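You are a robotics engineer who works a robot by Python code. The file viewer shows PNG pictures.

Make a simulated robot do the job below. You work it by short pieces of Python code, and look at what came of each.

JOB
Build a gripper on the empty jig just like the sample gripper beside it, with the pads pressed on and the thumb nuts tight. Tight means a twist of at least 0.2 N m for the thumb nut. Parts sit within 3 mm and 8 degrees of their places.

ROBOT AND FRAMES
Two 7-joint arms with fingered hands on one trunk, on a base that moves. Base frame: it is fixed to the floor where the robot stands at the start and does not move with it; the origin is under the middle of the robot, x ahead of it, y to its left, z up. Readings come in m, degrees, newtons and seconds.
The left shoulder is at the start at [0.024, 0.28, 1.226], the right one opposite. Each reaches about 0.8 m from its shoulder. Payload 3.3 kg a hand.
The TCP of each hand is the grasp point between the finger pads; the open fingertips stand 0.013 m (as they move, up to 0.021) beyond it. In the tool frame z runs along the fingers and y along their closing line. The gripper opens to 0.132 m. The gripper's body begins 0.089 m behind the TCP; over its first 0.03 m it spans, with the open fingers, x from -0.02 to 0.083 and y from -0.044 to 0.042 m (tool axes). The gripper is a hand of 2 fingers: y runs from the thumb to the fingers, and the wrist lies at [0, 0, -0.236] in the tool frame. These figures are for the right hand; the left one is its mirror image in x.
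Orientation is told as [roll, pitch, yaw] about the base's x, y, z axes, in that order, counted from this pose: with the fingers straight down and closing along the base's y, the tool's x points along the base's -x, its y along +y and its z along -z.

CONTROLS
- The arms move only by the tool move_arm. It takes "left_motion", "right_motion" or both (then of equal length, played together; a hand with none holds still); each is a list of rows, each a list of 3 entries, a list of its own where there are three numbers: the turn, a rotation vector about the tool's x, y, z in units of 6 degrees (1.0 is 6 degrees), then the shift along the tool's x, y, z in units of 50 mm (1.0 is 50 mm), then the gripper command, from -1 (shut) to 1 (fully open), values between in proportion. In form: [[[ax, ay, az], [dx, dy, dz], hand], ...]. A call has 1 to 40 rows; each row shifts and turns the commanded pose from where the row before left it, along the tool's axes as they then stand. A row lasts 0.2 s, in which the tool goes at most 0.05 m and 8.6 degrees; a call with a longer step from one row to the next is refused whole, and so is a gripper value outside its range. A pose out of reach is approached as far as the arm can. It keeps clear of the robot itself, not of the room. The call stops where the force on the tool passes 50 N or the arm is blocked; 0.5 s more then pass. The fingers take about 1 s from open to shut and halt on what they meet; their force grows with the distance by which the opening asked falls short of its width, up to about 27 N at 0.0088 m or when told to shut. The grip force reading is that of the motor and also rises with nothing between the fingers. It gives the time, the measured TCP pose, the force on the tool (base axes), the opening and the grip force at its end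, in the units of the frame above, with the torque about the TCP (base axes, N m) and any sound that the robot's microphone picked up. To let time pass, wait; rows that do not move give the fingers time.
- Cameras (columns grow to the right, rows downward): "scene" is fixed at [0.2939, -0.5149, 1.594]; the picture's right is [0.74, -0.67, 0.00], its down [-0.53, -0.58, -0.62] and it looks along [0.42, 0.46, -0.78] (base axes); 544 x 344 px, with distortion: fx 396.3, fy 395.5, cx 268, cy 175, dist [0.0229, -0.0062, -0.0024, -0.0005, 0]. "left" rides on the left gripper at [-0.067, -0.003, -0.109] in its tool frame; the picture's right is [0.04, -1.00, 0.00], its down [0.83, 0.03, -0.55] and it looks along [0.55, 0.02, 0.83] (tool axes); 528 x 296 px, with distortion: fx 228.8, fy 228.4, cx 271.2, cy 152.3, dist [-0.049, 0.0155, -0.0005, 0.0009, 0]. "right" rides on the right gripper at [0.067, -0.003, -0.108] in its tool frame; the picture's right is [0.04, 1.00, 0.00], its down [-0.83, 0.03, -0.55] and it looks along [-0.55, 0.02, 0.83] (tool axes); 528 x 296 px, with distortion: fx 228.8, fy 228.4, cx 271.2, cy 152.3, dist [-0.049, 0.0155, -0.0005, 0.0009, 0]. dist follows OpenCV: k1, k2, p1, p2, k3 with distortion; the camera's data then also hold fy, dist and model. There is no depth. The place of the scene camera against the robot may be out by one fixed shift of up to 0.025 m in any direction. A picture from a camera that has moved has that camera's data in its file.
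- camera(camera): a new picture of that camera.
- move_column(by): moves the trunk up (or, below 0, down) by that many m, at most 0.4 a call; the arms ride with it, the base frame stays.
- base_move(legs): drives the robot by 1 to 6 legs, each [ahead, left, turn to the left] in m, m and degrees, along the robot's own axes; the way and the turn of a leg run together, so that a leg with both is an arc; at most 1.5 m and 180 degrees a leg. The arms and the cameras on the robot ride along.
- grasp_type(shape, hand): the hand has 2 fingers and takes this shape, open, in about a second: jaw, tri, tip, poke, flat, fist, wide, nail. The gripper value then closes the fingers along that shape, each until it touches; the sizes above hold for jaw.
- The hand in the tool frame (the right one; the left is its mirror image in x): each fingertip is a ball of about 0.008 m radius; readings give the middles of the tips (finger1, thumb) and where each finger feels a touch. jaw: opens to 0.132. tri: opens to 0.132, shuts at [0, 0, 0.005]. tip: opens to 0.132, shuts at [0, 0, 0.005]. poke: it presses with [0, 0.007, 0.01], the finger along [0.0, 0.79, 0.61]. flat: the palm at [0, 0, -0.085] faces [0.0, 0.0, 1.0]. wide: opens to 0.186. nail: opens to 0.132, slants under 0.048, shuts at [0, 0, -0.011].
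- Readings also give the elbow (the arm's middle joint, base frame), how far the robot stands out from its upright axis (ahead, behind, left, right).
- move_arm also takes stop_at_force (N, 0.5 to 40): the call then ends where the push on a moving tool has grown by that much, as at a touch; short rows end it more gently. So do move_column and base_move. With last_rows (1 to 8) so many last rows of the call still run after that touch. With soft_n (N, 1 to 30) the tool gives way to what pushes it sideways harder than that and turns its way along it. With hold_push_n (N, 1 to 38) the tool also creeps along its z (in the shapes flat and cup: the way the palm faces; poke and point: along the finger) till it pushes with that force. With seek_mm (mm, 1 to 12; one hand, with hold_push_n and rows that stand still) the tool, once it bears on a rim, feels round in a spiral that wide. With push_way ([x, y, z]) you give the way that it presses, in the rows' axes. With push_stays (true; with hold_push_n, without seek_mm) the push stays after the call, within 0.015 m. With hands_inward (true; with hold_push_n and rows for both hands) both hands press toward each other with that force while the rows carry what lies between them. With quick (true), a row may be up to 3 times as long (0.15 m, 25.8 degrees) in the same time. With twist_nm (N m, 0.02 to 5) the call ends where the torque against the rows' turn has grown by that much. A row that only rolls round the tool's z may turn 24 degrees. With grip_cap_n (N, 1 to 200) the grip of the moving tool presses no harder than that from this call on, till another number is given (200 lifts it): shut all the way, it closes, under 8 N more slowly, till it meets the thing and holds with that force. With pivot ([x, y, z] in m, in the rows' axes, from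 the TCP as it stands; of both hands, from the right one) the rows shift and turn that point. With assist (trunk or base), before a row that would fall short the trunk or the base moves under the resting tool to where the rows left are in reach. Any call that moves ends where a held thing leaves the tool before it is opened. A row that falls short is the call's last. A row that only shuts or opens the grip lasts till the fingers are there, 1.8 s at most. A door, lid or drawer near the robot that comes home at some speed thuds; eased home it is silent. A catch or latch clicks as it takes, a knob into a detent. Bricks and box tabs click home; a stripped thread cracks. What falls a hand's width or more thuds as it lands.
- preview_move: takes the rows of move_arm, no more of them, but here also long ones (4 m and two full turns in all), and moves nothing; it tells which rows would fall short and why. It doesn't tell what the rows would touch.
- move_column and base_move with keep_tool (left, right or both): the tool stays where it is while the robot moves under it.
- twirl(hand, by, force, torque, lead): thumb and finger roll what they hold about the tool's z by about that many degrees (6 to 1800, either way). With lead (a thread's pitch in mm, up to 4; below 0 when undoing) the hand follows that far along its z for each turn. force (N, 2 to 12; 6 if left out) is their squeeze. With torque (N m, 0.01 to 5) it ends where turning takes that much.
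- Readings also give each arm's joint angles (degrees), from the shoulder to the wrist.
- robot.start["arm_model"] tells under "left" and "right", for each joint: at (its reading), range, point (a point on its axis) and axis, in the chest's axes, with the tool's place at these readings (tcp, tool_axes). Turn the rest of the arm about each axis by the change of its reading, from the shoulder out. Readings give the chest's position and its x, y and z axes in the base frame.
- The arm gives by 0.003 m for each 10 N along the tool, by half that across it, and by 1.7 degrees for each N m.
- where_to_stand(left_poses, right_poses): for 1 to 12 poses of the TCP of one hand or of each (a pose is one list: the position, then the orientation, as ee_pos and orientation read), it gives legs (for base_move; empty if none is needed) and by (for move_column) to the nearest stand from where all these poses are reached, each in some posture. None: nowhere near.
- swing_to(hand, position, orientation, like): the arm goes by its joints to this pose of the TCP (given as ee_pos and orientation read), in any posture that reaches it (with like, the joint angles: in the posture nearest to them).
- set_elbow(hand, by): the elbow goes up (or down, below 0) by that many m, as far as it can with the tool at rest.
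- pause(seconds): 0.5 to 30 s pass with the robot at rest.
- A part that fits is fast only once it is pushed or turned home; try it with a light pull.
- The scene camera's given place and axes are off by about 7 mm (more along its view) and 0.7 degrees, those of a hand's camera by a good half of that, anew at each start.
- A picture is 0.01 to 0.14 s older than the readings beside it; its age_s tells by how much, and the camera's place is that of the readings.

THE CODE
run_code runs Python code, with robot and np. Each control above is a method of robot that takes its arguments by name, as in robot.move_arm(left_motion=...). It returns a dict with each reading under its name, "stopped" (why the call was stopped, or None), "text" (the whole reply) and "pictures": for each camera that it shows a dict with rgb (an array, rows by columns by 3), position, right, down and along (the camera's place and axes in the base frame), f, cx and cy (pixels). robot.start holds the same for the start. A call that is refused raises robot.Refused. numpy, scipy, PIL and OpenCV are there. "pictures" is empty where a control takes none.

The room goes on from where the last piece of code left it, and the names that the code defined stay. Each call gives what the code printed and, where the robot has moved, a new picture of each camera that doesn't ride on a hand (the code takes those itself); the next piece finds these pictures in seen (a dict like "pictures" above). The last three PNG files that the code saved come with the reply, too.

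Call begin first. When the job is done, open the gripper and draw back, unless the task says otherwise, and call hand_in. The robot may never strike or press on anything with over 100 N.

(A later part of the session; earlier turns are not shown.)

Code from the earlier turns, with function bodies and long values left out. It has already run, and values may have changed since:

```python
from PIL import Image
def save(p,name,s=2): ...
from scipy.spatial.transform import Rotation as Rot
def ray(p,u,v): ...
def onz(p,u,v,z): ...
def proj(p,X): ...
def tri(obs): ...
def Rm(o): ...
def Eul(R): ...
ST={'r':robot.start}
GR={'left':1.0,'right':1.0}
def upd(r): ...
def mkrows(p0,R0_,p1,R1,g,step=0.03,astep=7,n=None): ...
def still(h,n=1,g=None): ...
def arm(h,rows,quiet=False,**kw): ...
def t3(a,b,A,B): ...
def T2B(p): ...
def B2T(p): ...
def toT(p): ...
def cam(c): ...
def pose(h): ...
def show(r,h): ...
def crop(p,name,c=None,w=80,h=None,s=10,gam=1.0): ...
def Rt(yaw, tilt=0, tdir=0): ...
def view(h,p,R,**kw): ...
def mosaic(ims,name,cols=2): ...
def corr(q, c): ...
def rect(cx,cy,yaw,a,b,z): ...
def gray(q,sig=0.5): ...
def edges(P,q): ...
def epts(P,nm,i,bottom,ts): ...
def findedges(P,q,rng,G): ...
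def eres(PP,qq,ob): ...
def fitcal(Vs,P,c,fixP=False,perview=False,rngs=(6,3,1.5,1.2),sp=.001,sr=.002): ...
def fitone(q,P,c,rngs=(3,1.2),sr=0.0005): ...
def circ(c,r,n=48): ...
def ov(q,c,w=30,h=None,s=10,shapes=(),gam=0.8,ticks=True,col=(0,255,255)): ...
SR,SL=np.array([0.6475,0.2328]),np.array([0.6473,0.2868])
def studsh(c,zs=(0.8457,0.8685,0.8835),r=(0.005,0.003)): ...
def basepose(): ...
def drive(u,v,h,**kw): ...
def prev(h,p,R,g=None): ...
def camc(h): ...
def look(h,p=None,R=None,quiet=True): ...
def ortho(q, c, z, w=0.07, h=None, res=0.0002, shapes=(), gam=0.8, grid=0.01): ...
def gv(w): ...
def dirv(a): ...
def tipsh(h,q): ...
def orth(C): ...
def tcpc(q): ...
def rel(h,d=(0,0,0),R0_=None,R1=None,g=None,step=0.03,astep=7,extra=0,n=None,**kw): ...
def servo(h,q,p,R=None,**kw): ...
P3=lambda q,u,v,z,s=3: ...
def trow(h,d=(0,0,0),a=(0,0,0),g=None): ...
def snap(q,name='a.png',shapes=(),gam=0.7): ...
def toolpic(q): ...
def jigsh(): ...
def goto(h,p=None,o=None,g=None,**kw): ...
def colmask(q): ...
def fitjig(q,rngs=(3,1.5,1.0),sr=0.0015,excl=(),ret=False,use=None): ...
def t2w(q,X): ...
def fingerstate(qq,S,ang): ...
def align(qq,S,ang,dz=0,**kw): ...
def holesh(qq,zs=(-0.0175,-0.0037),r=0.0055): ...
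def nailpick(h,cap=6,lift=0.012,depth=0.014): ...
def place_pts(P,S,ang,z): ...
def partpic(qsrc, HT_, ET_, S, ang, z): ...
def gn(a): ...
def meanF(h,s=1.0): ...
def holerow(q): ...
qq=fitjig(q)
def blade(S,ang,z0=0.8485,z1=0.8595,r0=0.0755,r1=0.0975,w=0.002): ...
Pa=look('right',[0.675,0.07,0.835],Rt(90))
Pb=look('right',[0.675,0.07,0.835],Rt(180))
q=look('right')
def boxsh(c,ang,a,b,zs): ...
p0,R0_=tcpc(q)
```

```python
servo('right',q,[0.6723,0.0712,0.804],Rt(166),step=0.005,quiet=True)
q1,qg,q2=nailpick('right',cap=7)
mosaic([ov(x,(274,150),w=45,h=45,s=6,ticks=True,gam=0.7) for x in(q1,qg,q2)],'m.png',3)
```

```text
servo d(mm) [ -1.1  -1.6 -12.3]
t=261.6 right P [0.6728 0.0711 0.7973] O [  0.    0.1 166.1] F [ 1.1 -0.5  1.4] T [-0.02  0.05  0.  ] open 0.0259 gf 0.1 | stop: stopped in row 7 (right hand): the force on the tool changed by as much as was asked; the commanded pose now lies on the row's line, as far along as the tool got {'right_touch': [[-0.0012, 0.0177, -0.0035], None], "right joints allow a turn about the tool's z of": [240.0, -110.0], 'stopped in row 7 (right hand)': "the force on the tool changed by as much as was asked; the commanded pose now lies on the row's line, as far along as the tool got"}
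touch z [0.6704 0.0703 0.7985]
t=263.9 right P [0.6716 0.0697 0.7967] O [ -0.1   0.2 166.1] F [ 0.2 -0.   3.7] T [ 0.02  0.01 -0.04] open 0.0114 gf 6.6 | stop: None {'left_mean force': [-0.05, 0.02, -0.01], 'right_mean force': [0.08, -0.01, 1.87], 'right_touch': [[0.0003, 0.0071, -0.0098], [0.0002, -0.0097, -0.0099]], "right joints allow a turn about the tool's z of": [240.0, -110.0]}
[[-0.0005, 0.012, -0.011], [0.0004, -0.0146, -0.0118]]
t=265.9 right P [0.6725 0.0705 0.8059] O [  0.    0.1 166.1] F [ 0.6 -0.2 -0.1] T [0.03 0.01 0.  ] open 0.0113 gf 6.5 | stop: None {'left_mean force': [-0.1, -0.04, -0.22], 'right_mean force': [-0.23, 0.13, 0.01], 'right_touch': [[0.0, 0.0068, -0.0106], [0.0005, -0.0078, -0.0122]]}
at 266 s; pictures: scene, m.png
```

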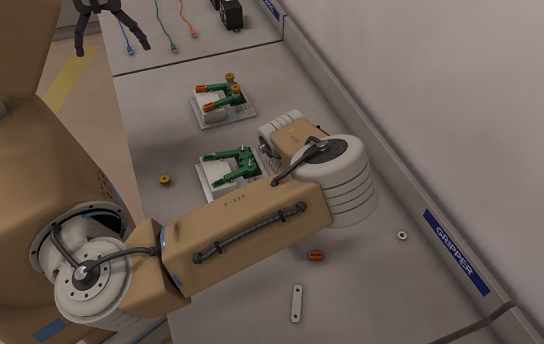

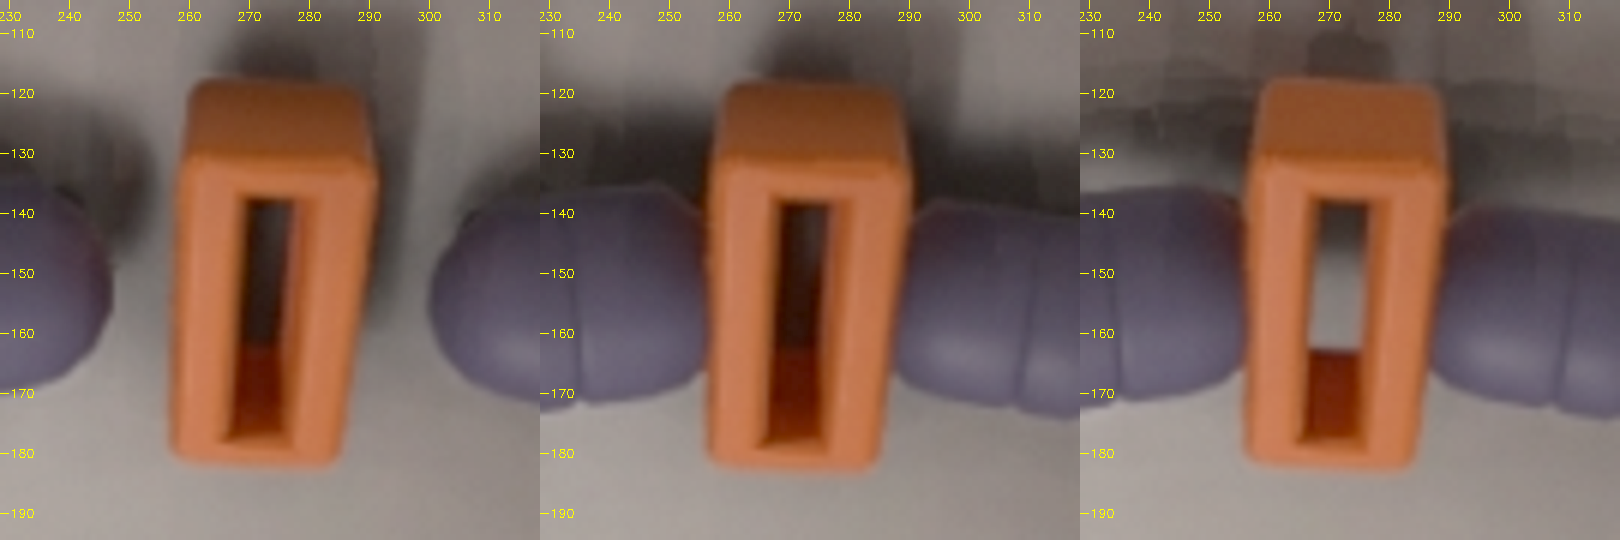

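```python
qt=toolpic(q2)
zb=-0.0037
print('near outer bottom',onz(qt,273.7,118,zb),'slot far bottom',onz(qt,271,162.7,zb))
for zt in(-0.017,-0.018,-0.019,-0.020): print(zt,'outer far top',onz(qt,270,182.5,zt)[0].round(4),'slot far',onz(qt,270.5,178,zt+0.001)[0].round(4),'slot near',onz(qt,273,137.3,zt+0.001)[0].round(4),'outer near top',onz(qt,273,131.5,zt)[0].round(4))
def padsh(c,ang=0,zb=-0.0037,H=0.015,tilt=0):
    S=boxsh([0,0],0,0.0145,0.007,[-H/2,H/2])+boxsh([0,0],0,0.011,0.002,[-H/2+0.001,H/2])
    R=Rot.from_euler('yz',[tilt,ang],degrees=True).as_matrix()
    return [s@R.T+[c[0],c[1],zb-H/2] for s in S]
Image.fromarray(ov(qt,(273,150),w=30,h=40,s=12,shapes=padsh([0.0,-0.0009]),gam=0.7)).save('a.png')
```

```text
near outer bottom [ 0.0152 -0.0008 -0.0037] slot far bottom [-0.012  -0.001  -0.0037]
-0.017 outer far top -0.015 slot far -0.0128 slot near 0.0113 outer near top 0.0148
-0.018 outer far top -0.0141 slot far -0.012 slot near 0.0119 outer near top 0.0154
-0.019 outer far top -0.0133 slot far -0.0112 slot near 0.0124 outer near top 0.0159
-0.02 outer far top -0.0124 slot far -0.0103 slot near 0.013 outer near top 0.0164
at 266 s; pictures: a.png
```

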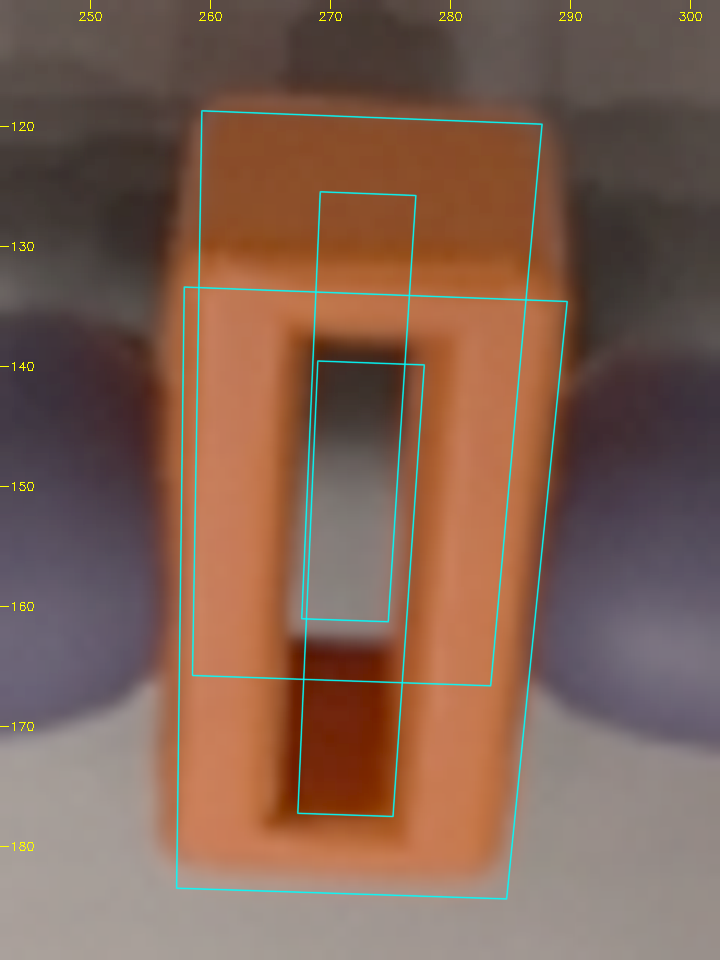

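```python
PT=np.array([0.0,-0.0012,-0.0037])
BL=SL+0.0866*dirv(170)[:2]+[0,0.0003];BR=SR+0.0866*dirv(190.3)[:2]+[0,0.0002];print(BL,BR)
print(prev('right',[*BL,0.845],Rt(170)))
goto('right',[0.66,0.075,0.83],None,step=0.008,quiet=True)
goto('right',[0.565,0.12,0.875],Rt(170),step=0.012,quiet=True)
goto('right',[*BL,0.872],Rt(170),step=0.012)
q=look('right');qq=fitjig(q)
def padw(qq): return [t2w(qq,s) for s in padsh(PT,H=0.014)]
def padstate(qq,B,ang):
    c=t2w(qq,PT);a=Eul(tcpc(qq)[1])[2]%360+PA
    e=c[:2]-B;print('pad bottom',c,'err along/across mm',(np.array([e@dirv(ang)[:2],e@dirv(ang+90)[:2]])*1000).round(2),'ang',round(a,2),Eul(tcpc(qq)[1]).round(2));return c,a
PA=0
padstate(qq,BL,170)
snap(qq,shapes=jigsh()+blade(SL,170)+blade(SR,190.3))
```

```text
[0.562  0.3021] [0.5623 0.2175]
right hand would fall short: row 6 (row 6: the arm would meet the robot's body; short by 0.031 m and 0.0 degrees; the last pose is in reach with the trunk moved by -0.35 m; with assist the robot looks for a place from which the rows are in reach)
right fingertips at the last pose, as now bent (base frame): [[0.627, 0.068, 0.859], [0.641, 0.091, 0.859]]
Traceback (most recent call last):
  File "code61", line 7, in <module>
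    goto('right',[*BL,0.872],Rt(170),step=0.012)
    ~~~~^^^^^^^^^^^^^^^^^^^^^^^^^^^^^^^^^^^^^^^^
  File "code31", line 4, in goto
    r=_goto2(h,p,o,g,**kw)
  File "code24", line 10, in goto
    if 'every row is in reach' not in t: raise RuntimeError(t)
                                         ^^^^^^^^^^^^^^^^^^^^^
RuntimeError: right hand would fall short: row 6, 7 (row 6: the arm would meet the robot's body; short by 0.005 m and 0.0 degrees; the last pose is in reach with the trunk moved by -0.3 m; with assist the robot looks for a place from which the rows are in reach)
right fingertips at the last pose, as now bent (base frame): [[0.626, 0.067, 0.882], [0.64, 0.09, 0.883]]
at 269 s; pictures: scene
```

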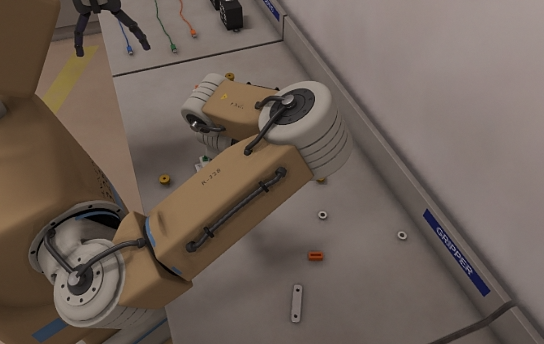

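```python
def padw(qq): return [t2w(qq,s) for s in padsh(PT,H=0.014)]
def padstate(qq,B,ang):
    c=t2w(qq,PT);a=Eul(tcpc(qq)[1])[2]%360+PA
    e=c[:2]-B;print('pad bottom',c,'err along/across mm',(np.array([e@dirv(ang)[:2],e@dirv(ang+90)[:2]])*1000).round(2),'ang',round(a,2),Eul(tcpc(qq)[1]).round(2));return c,a
PA=0
goto('right',[0.565,0.07,0.885],None,step=0.012,quiet=True)
drive(0.235,0.24,20)
show(ST['r'],'right')
print(prev('right',[*BL,0.845],Rt(170)))
goto('right',[*BL,0.872],Rt(170),step=0.012)
q=look('right');qq=fitjig(q)
padstate(qq,BL,170)
snap(qq,shapes=jigsh()+blade(SL,170)+blade(SR,190.3))
```

```text
base [ 0.236  0.245 20.4  ] None {'right_touch': [[0.0, 0.0056, -0.0113], [-0.0001, -0.0088, -0.0114]]}
t=272.7 right P [0.562  0.1733 0.8833] O [ -0.1  -0.1 169.9] F [ 0.9  0.5 -0.6] T [-0.01  0.01 -0.02] open 0.0101 gf 6.9 | stop: None {'right_touch': [[0.0, 0.0056, -0.0113], [-0.0001, -0.0088, -0.0114]]}
every row is in reach
right fingertips at the last pose, as now bent (base frame): [[0.627, 0.069, 0.856], [0.641, 0.092, 0.857]]
t=275.2 right P [0.5624 0.3045 0.8749] O [  0.1  -0.2 169.9] F [0.2 0.2 1.1] T [ 0.01  0.03 -0.02] open 0.0106 gf 6.6 | stop: None {'right_touch': [[0.0002, 0.0058, -0.0111], [0.0, -0.0083, -0.0116]], "right joints allow a turn about the tool's z of": [220.0, -140.0]}
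fit n [ 0  0  0  0 13  7  0  8] res 0.15 shift mm [-0.6 -0.   0.1] rot [-0.  0. -0.]
pad bottom [0.5615 0.3056 0.8779] err along/across mm [ 1.14 -3.28] ang 169.96 [  0.03  -0.23 169.96]
at 276 s; pictures: scene, a.png
```

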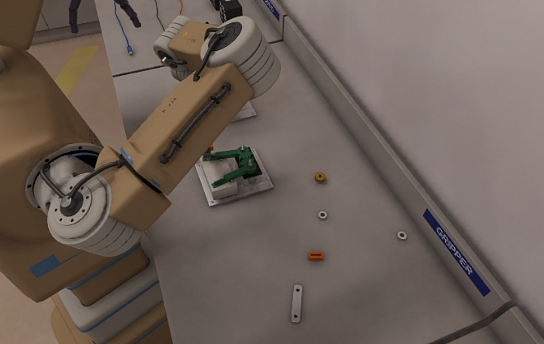

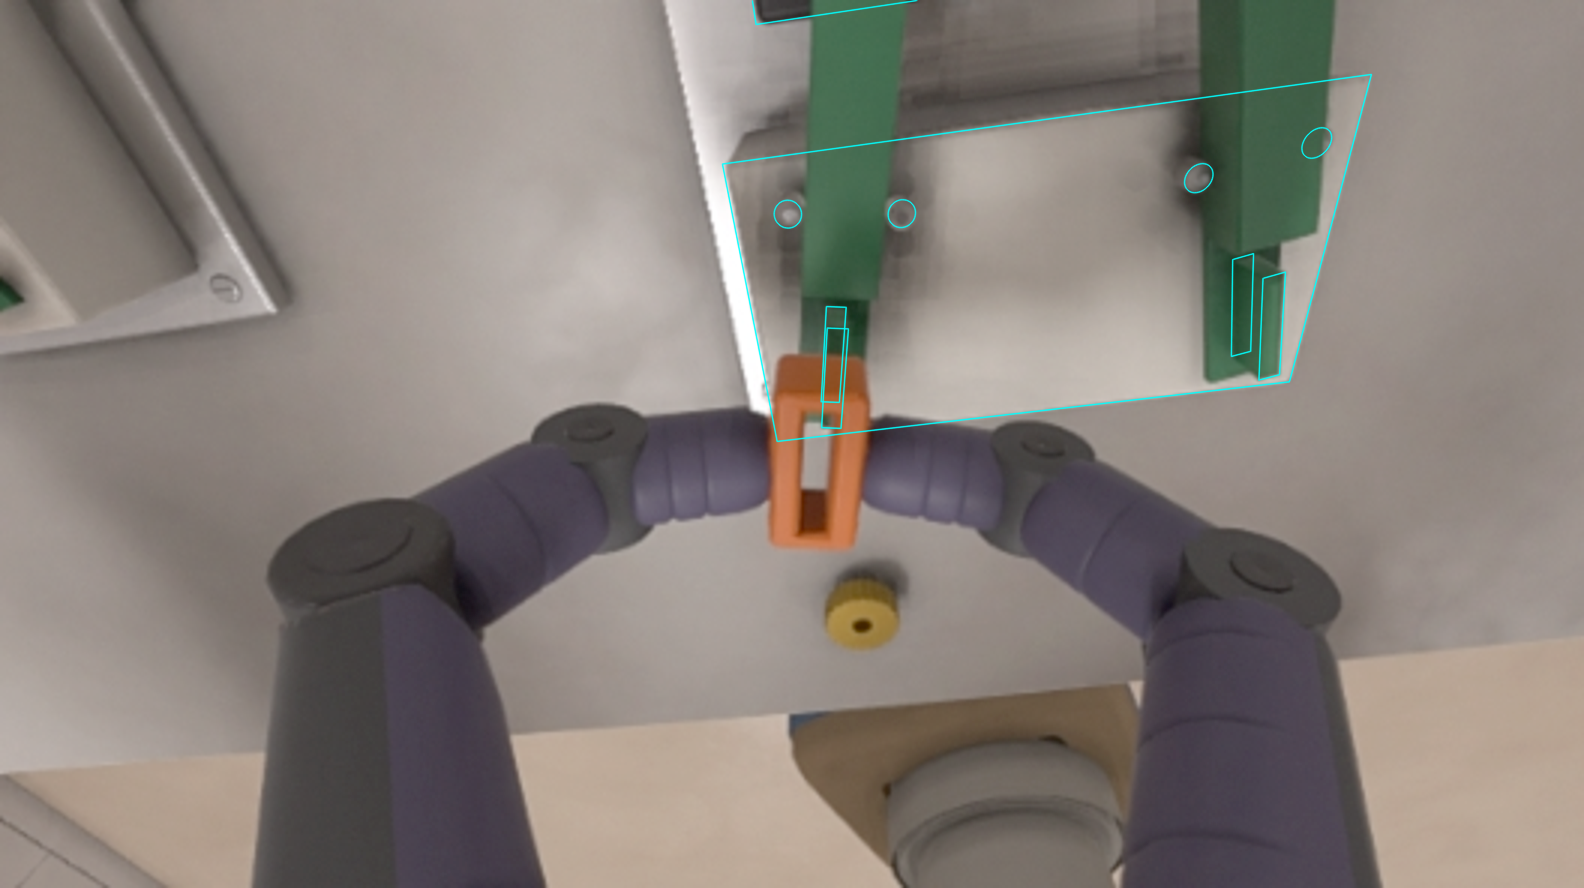

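```python
def padalign(qq,B,ang,z,**kw):
    c,a=padstate(qq,B,ang);p,R=tcpc(qq)
    Rz=Rot.from_euler('z',ang-a,degrees=True).as_matrix() if abs(ang-a)>0.5 else np.eye(3)
    return servo('right',qq,np.r_[B,z]+Rz@(p-c),Rz@R,**kw)
padalign(qq,BL,170,0.868,step=0.003,quiet=True)
q=look('right');qq=fitjig(q)
padalign(qq,BL,170,0.863,step=0.0015,quiet=True)
q=look('right');qq=fitjig(q);padstate(qq,BL,170)
mosaic([ov(qq,(273,135),w=40,h=55,s=10,shapes=blade(SL,170)[1:],gam=0.7),ov(qq,(273,135),w=40,h=55,s=10,shapes=padw(qq),gam=0.7)],'m.png')
```

```text
pad bottom [0.5615 0.3056 0.8779] err along/across mm [ 1.14 -3.28] ang 169.96 [  0.03  -0.23 169.96]
servo d(mm) [ 0.6 -3.4 -9.9]
fit n [ 0  0  0  0 13  6  0  3] res 0.14 shift mm [-0.7 -0.1 -1.8] rot [-0.01  0.01 -0.01]
pad bottom [0.5603 0.301  0.8669] err along/across mm [1.47 1.36] ang 169.88 [ -0.03  -0.13 169.88]
servo d(mm) [ 1.7  1.1 -3.9]
fit n [ 0  0  0  0 12  6  0  3] res 0.18 shift mm [ 1.  -1.6 -1.2] rot [-0.01  0.01 -0.01]
pad bottom [0.5627 0.3022 0.8625] err along/across mm [-0.7  -0.18] ang 169.83 [  0.02  -0.13 169.83]
at 279 s; pictures: scene, m.png
```

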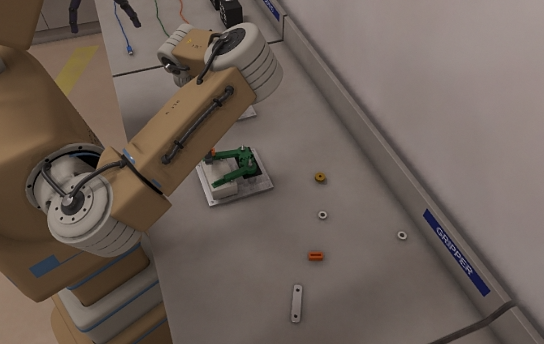

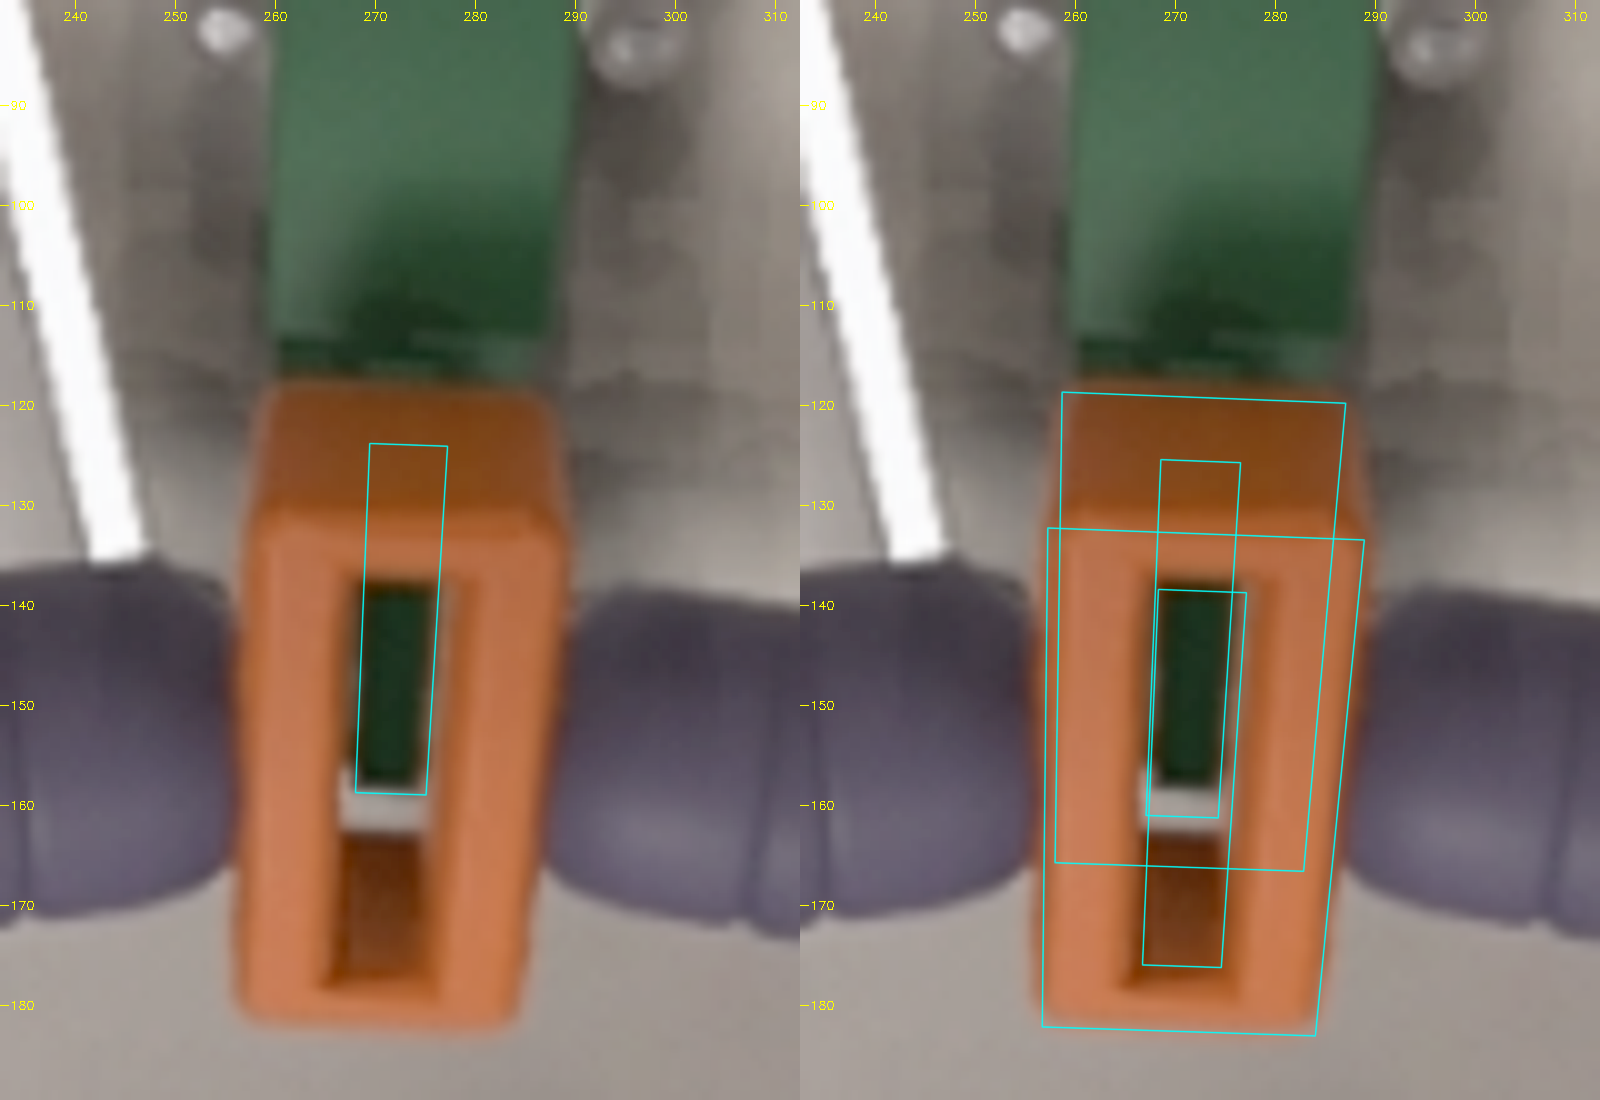

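```python
d=dirv(170)*0.0004
rel('right',[d[0],d[1],-0.001],quiet=True)
r=rel('right',[0,0,-0.012],step=0.0008,stop_at_force=3)
q=look('right');qq=fitjig(q);padstate(qq,BL,170);show(ST['r'],'right')
mosaic([ov(qq,(273,135),w=40,h=55,s=10,shapes=blade(SL,170)[1:],gam=0.7),ov(qq,(273,135),w=40,h=55,s=10,shapes=padw(qq),gam=0.7)],'m.png')
```

```text
t=281.2 right P [0.5634 0.3024 0.8557] O [  0.   -0.2 169.8] F [-0.2  1.1  1.2] T [0.01 0.01 0.02] open 0.011 gf 7.4 | stop: stopped in row 7 (right hand): the force on the tool changed by as much as was asked; the commanded pose now lies on the row's line, as far along as the tool got {'right_touch': [[0.0006, 0.0055, -0.0102], [0.0001, -0.0075, -0.0114]], "right joints allow a turn about the tool's z of": [220.0, -130.0], 'stopped in row 7 (right hand)': "the force on the tool changed by as much as was asked; the commanded pose now lies on the row's line, as far along as the tool got"}
fit n [ 0  0  0  0 10  6  0  3] res 0.08 shift mm [-0.4  1.4  1.5] rot [-0.01  0.   -0.  ]
pad bottom [0.5634 0.3053 0.8599] err along/across mm [-0.78 -3.34] ang 169.96 [  0.06  -0.05 169.96]
t=281.7 right P [0.5627 0.3018 0.8531] O [  0.   -0.2 169.8] F [-0.1 -0.5  0.5] T [-0.01 -0.01  0.  ] open 0.0107 gf 7.5 | stop: None {'left_mean force': [0.0, -0.32, 0.4], 'right_mean force': [-0.26, -0.23, 0.67], 'right_touch': [[0.0005, 0.0058, -0.0111], [0.0007, -0.0076, -0.0116]]}
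at 282 s; pictures: scene, m.png
```

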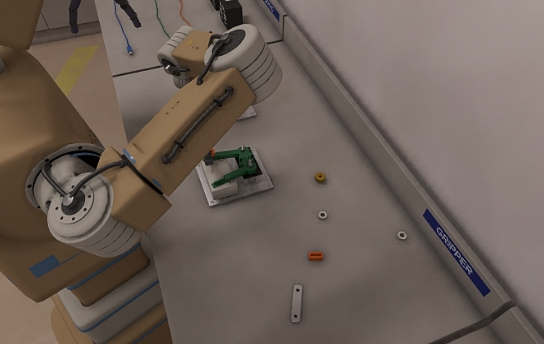

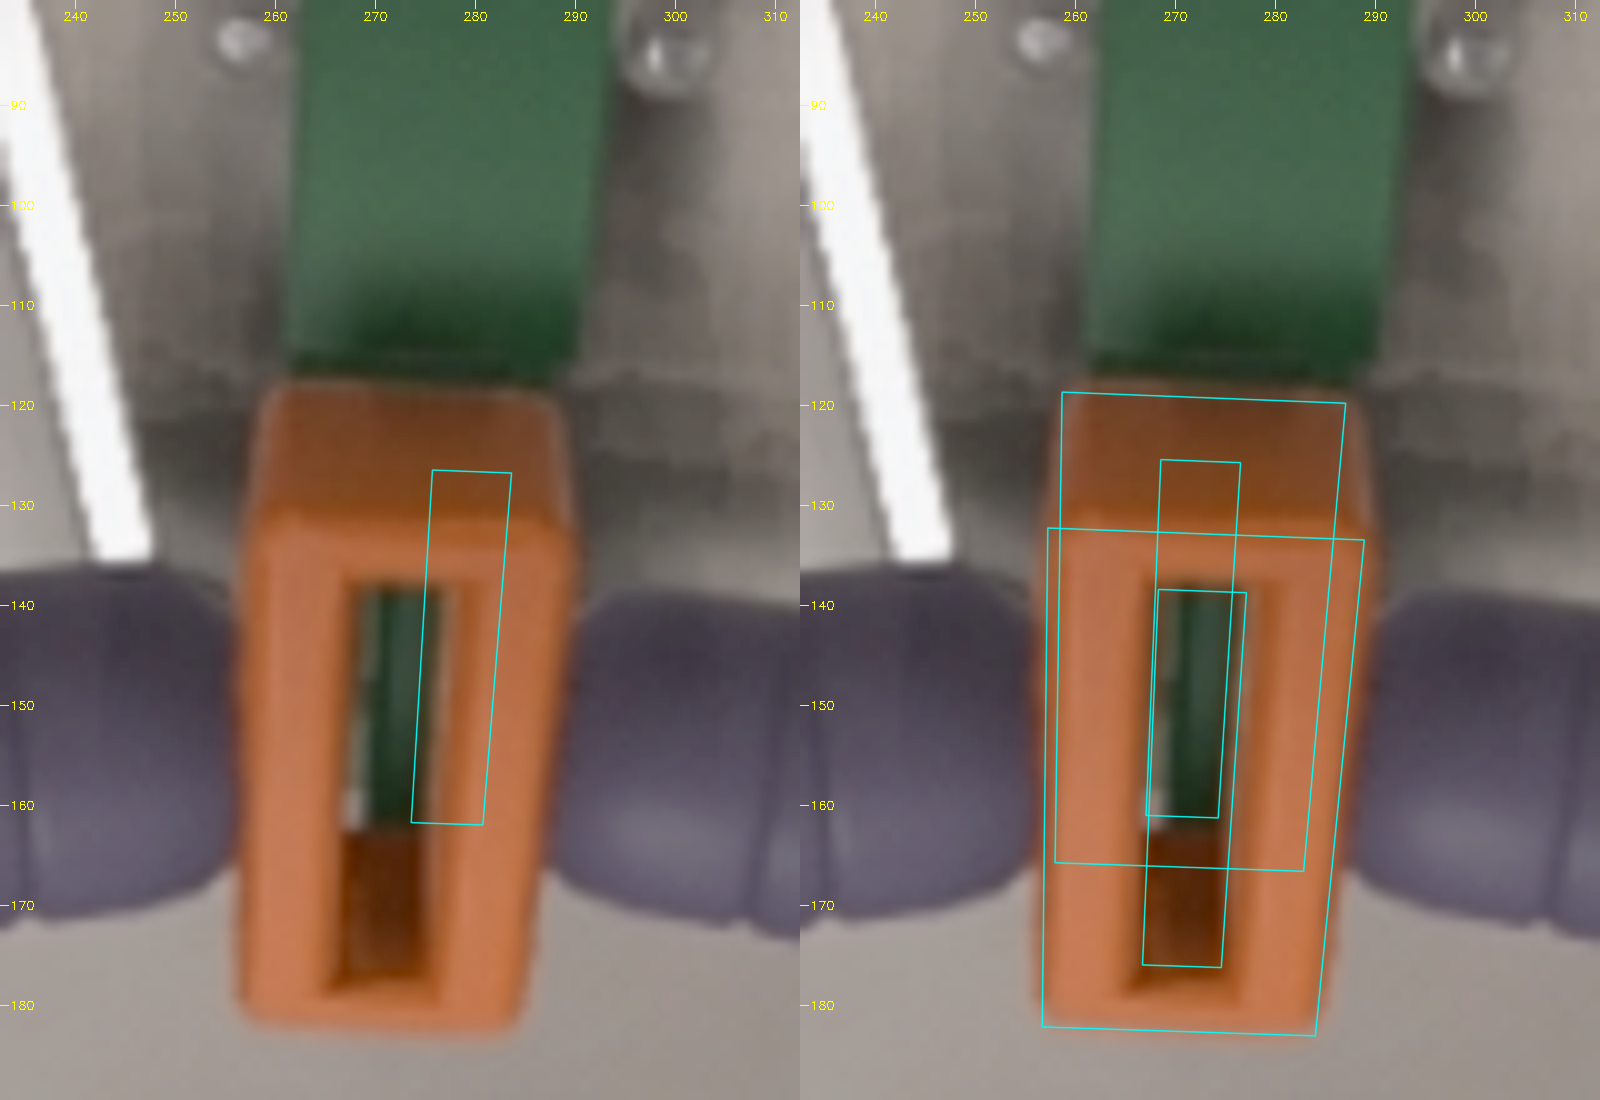

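```python
d=dirv(260)*0.0007
rel('right',[d[0],d[1],0],quiet=True)
r=rel('right',[0,0,-0.010],step=0.0008,stop_at_force=5)
F=meanF('right');print(F)
q=camc('right');print(tcpc(q)[0]);show(ST['r'],'right')
mosaic([ov(q,(273,135),w=40,h=55,s=10,gam=0.7)],'m.png',1)
```

```text
t=285.3 right P [0.5626 0.2998 0.8437] O [  0.   -0.2 169.8] F [-1.5 -0.7  0.9] T [-0.02 -0.02 -0.02] open 0.0103 gf 7.1 | stop: None {'right_touch': [[0.0001, 0.0073, -0.0116], [0.0002, -0.0081, -0.012]], "right joints allow a turn about the tool's z of": [220.0, -130.0]}
[-1.4495 -0.9623  1.73  ]
[0.5622 0.3012 0.8456]
t=286.3 right P [0.5626 0.2998 0.8438] O [  0.   -0.2 169.9] F [-0.9 -1.1  1.7] T [0.02 0.01 0.02] open 0.0103 gf 6.7 | stop: None {'left_mean force': [0.08, -0.01, -0.04], 'right_mean force': [-1.7, -0.37, 1.73], 'right_touch': [[0.0004, 0.0061, -0.0111], [0.0001, -0.0082, -0.012]]}
at 286 s; pictures: scene, m.png
```

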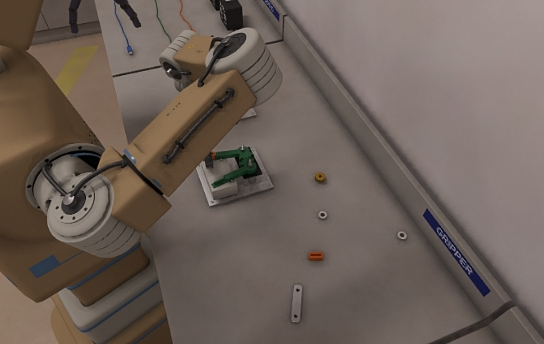

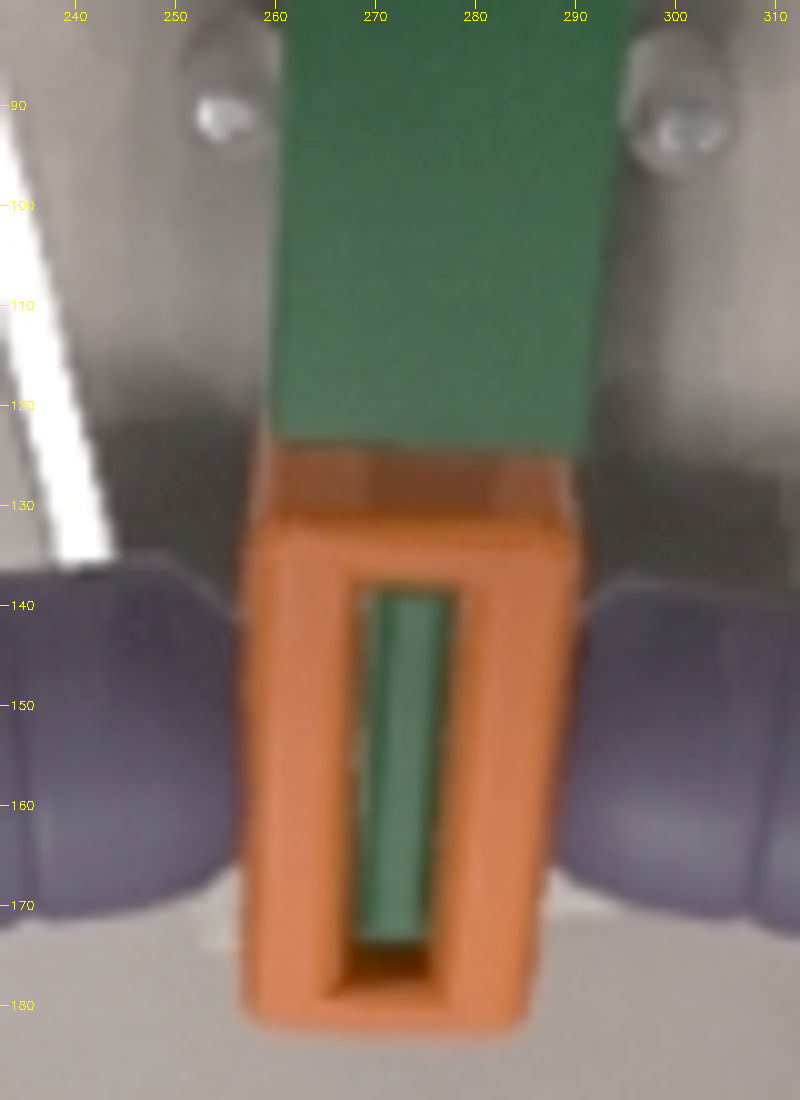

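```python
arm('right',still('right',1,gv(0.016))+still('right',1,gv(0.02))+still('right',2,gv(0.026)),quiet=True)
rel('right',[0,0,0.02],step=0.004,quiet=True)
goto('right',[BL[0],BL[1],0.905],None,step=0.015,quiet=True)
upd(robot.grasp_type(shape='jaw',hand='right'));GR['right']=1
q=look('right',[BL[0],BL[1]-0.01,0.905],Rt(80));qq=fitjig(q);QP0=qq
def padat(B,ang,z0,H=0.014): return boxsh(B,ang,0.0148,0.007,[z0,z0+H])
Image.fromarray(ov(qq,[*BL,0.856],w=45,h=28,s=16,shapes=padat(BL,170,0.849),gam=0.7)).save('a.png')
snap(qq,'b.png')
```

```text
fit n [0 1 0 5 0 6 4 1] res 0.17 shift mm [ 0.3 -0.  -0.1] rot [ 0. -0. -0.]
at 295 s; pictures: scene, a.png, b.png
```

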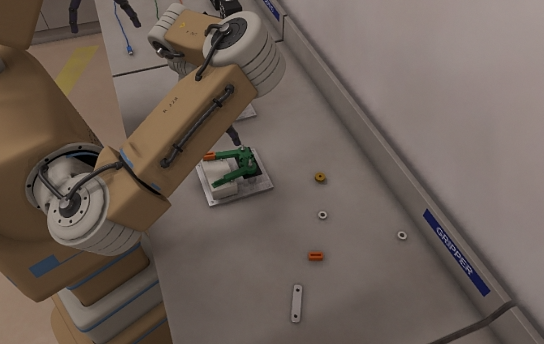

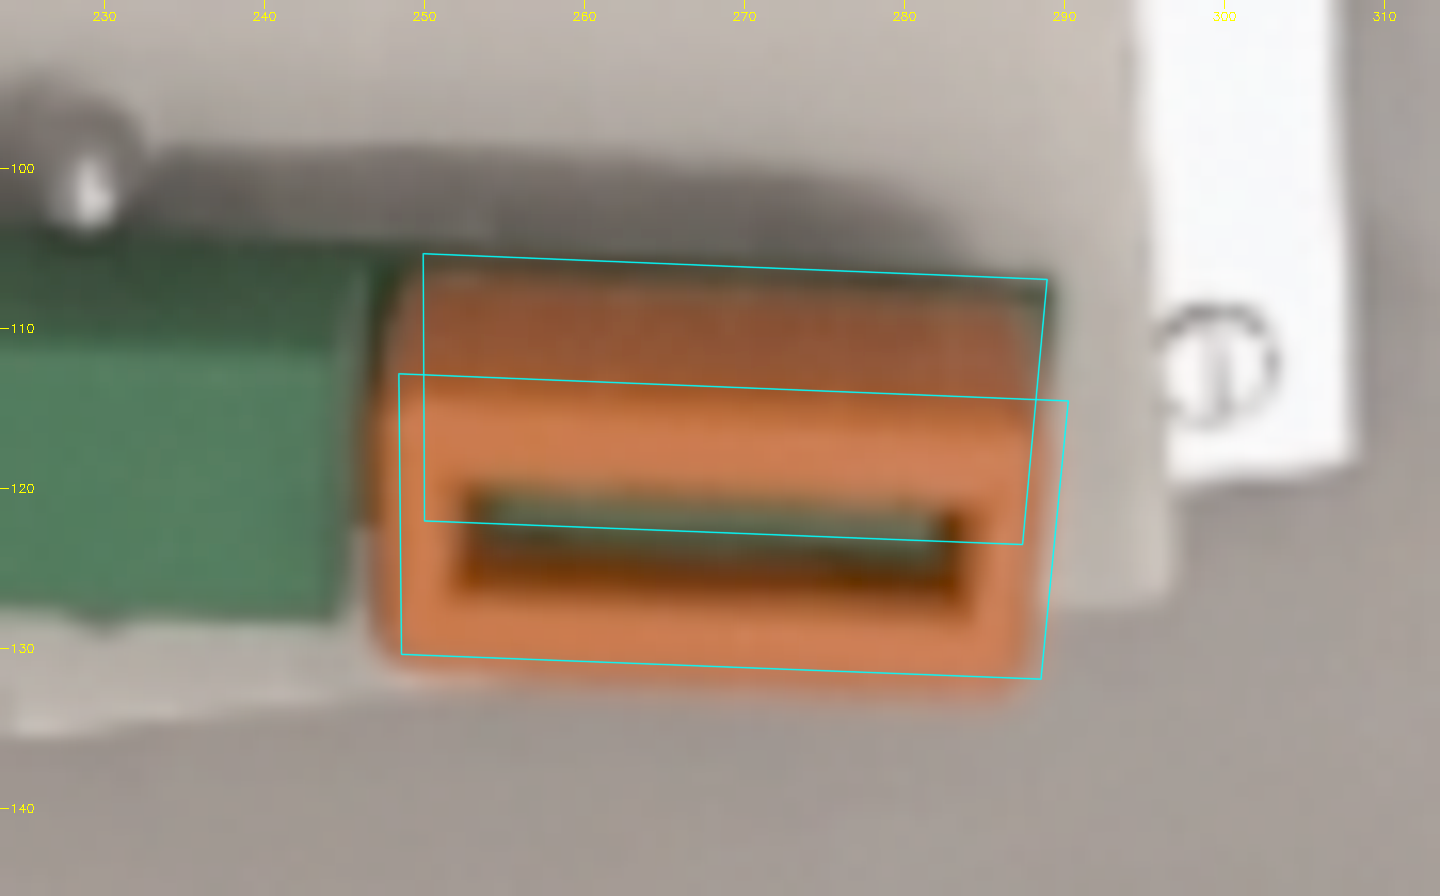

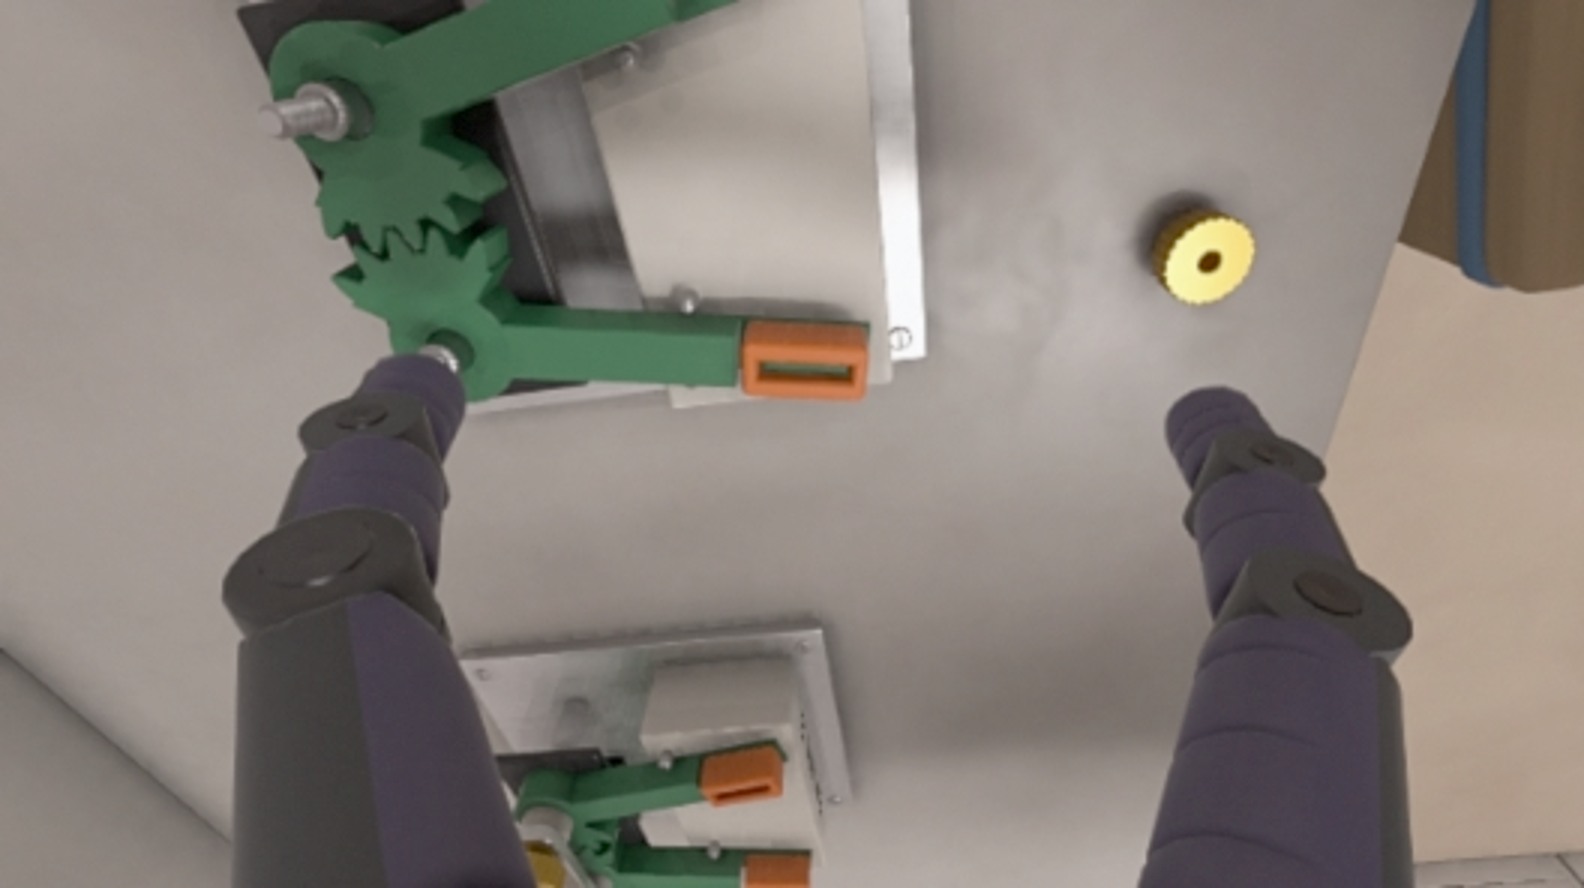

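```python
arm('right',still('right',4,-1),quiet=True,grip_cap_n=10)
servo('right',qq,[0.5628,0.3024,0.884],Rt(80),step=0.008,quiet=True)
q=look('right');snap(q,'a.png');print(tcpc(q)[0])
r=rel('right',[0,0,-0.012],step=0.0008,stop_at_force=2.5)
def presslog(h,n,dz=0.0007,fmax=18):
    for i in range(n):
        r=rel(h,[0,0,-dz],quiet=True,extra=3);F=B2T(r[h+'_mean force']);q=camc(h)
        print(i,'F',F.round(1),'z',pose(h)[0][2].round(4),tcpc(q)[0][2].round(4),r.get('heard'),r[h+'_fingertips'],r['stopped'])
        if F[2]>fmax: break
    return q
qa=camc('right')
qb=presslog('right',16)
mosaic([ov(x,(273,135),w=55,h=45,s=7,gam=0.7) for x in(qa,qb)],'m.png')
```

```text
servo d(mm) [  5.  10. -22.]
[0.5632 0.302  0.8848]
t=304.9 right P [0.5645 0.3018 0.8762] O [ 0.   0.1 80.2] F [-0.5 -0.3  0.6] T [ 0.01 -0.01 -0.03] open 0.0002 gf 10.1 | stop: stopped in row 11 (right hand): the force on the tool changed by as much as was asked; the commanded pose now lies on the row's line, as far along as the tool got {"right joints allow a turn about the tool's z of": [130.0, -230.0], 'heard': 'snap', 'stopped in row 11 (right hand)': "the force on the tool changed by as much as was asked; the commanded pose now lies on the row's line, as far along as the tool got"}
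0 F [-0.4  0.1  1. ] z 0.8762 0.8764 None [[-0.0003, 0.0035, 0.0051], [0.0002, -0.0074, 0.0045]] None
1 F [-0.9 -0.2  3. ] z 0.8761 0.8764 None [[-0.0003, 0.0035, 0.0051], [0.0002, -0.0074, 0.0045]] None
2 F [-0.6  0.   6.2] z 0.876 0.8763 None [[-0.0003, 0.0035, 0.0051], [0.0002, -0.0074, 0.0045]] None
3 F [0.9 0.  8.7] z 0.8759 0.8763 None [[-0.0003, 0.0035, 0.0051], [0.0002, -0.0074, 0.0045]] None
4 F [-0.1  0.4  8.6] z 0.8759 0.8762 None [[-0.0003, 0.0035, 0.0051], [0.0002, -0.0074, 0.0045]] None
5 F [-0.5  0.2  8.7] z 0.8759 0.8762 None [[-0.0003, 0.0035, 0.0051], [0.0002, -0.0074, 0.0045]] None
6 F [-1.6 -1.5 11.6] z 0.8758 0.877 None [[-0.0003, 0.0035, 0.0051], [0.0002, -0.0074, 0.0045]] None
7 F [ 0.6 -1.2 11.3] z 0.8758 0.8772 None [[-0.0003, 0.0035, 0.0051], [0.0002, -0.0074, 0.0045]] None
8 F [ 0.1 -2.6 14.1] z 0.8756 0.8771 None [[-0.0003, 0.0035, 0.0051], [0.0002, -0.0074, 0.0045]] None
9 F [ 0.7 -1.6 16.9] z 0.8755 0.877 None [[-0.0003, 0.0035, 0.0051], [0.0002, -0.0074, 0.0045]] None
10 F [ 0.7 -1.8 19.2] z 0.8754 0.8765 None [[-0.0003, 0.0035, 0.0051], [0.0002, -0.0074, 0.0045]] None
at 315 s; pictures: scene, a.png, m.png
```

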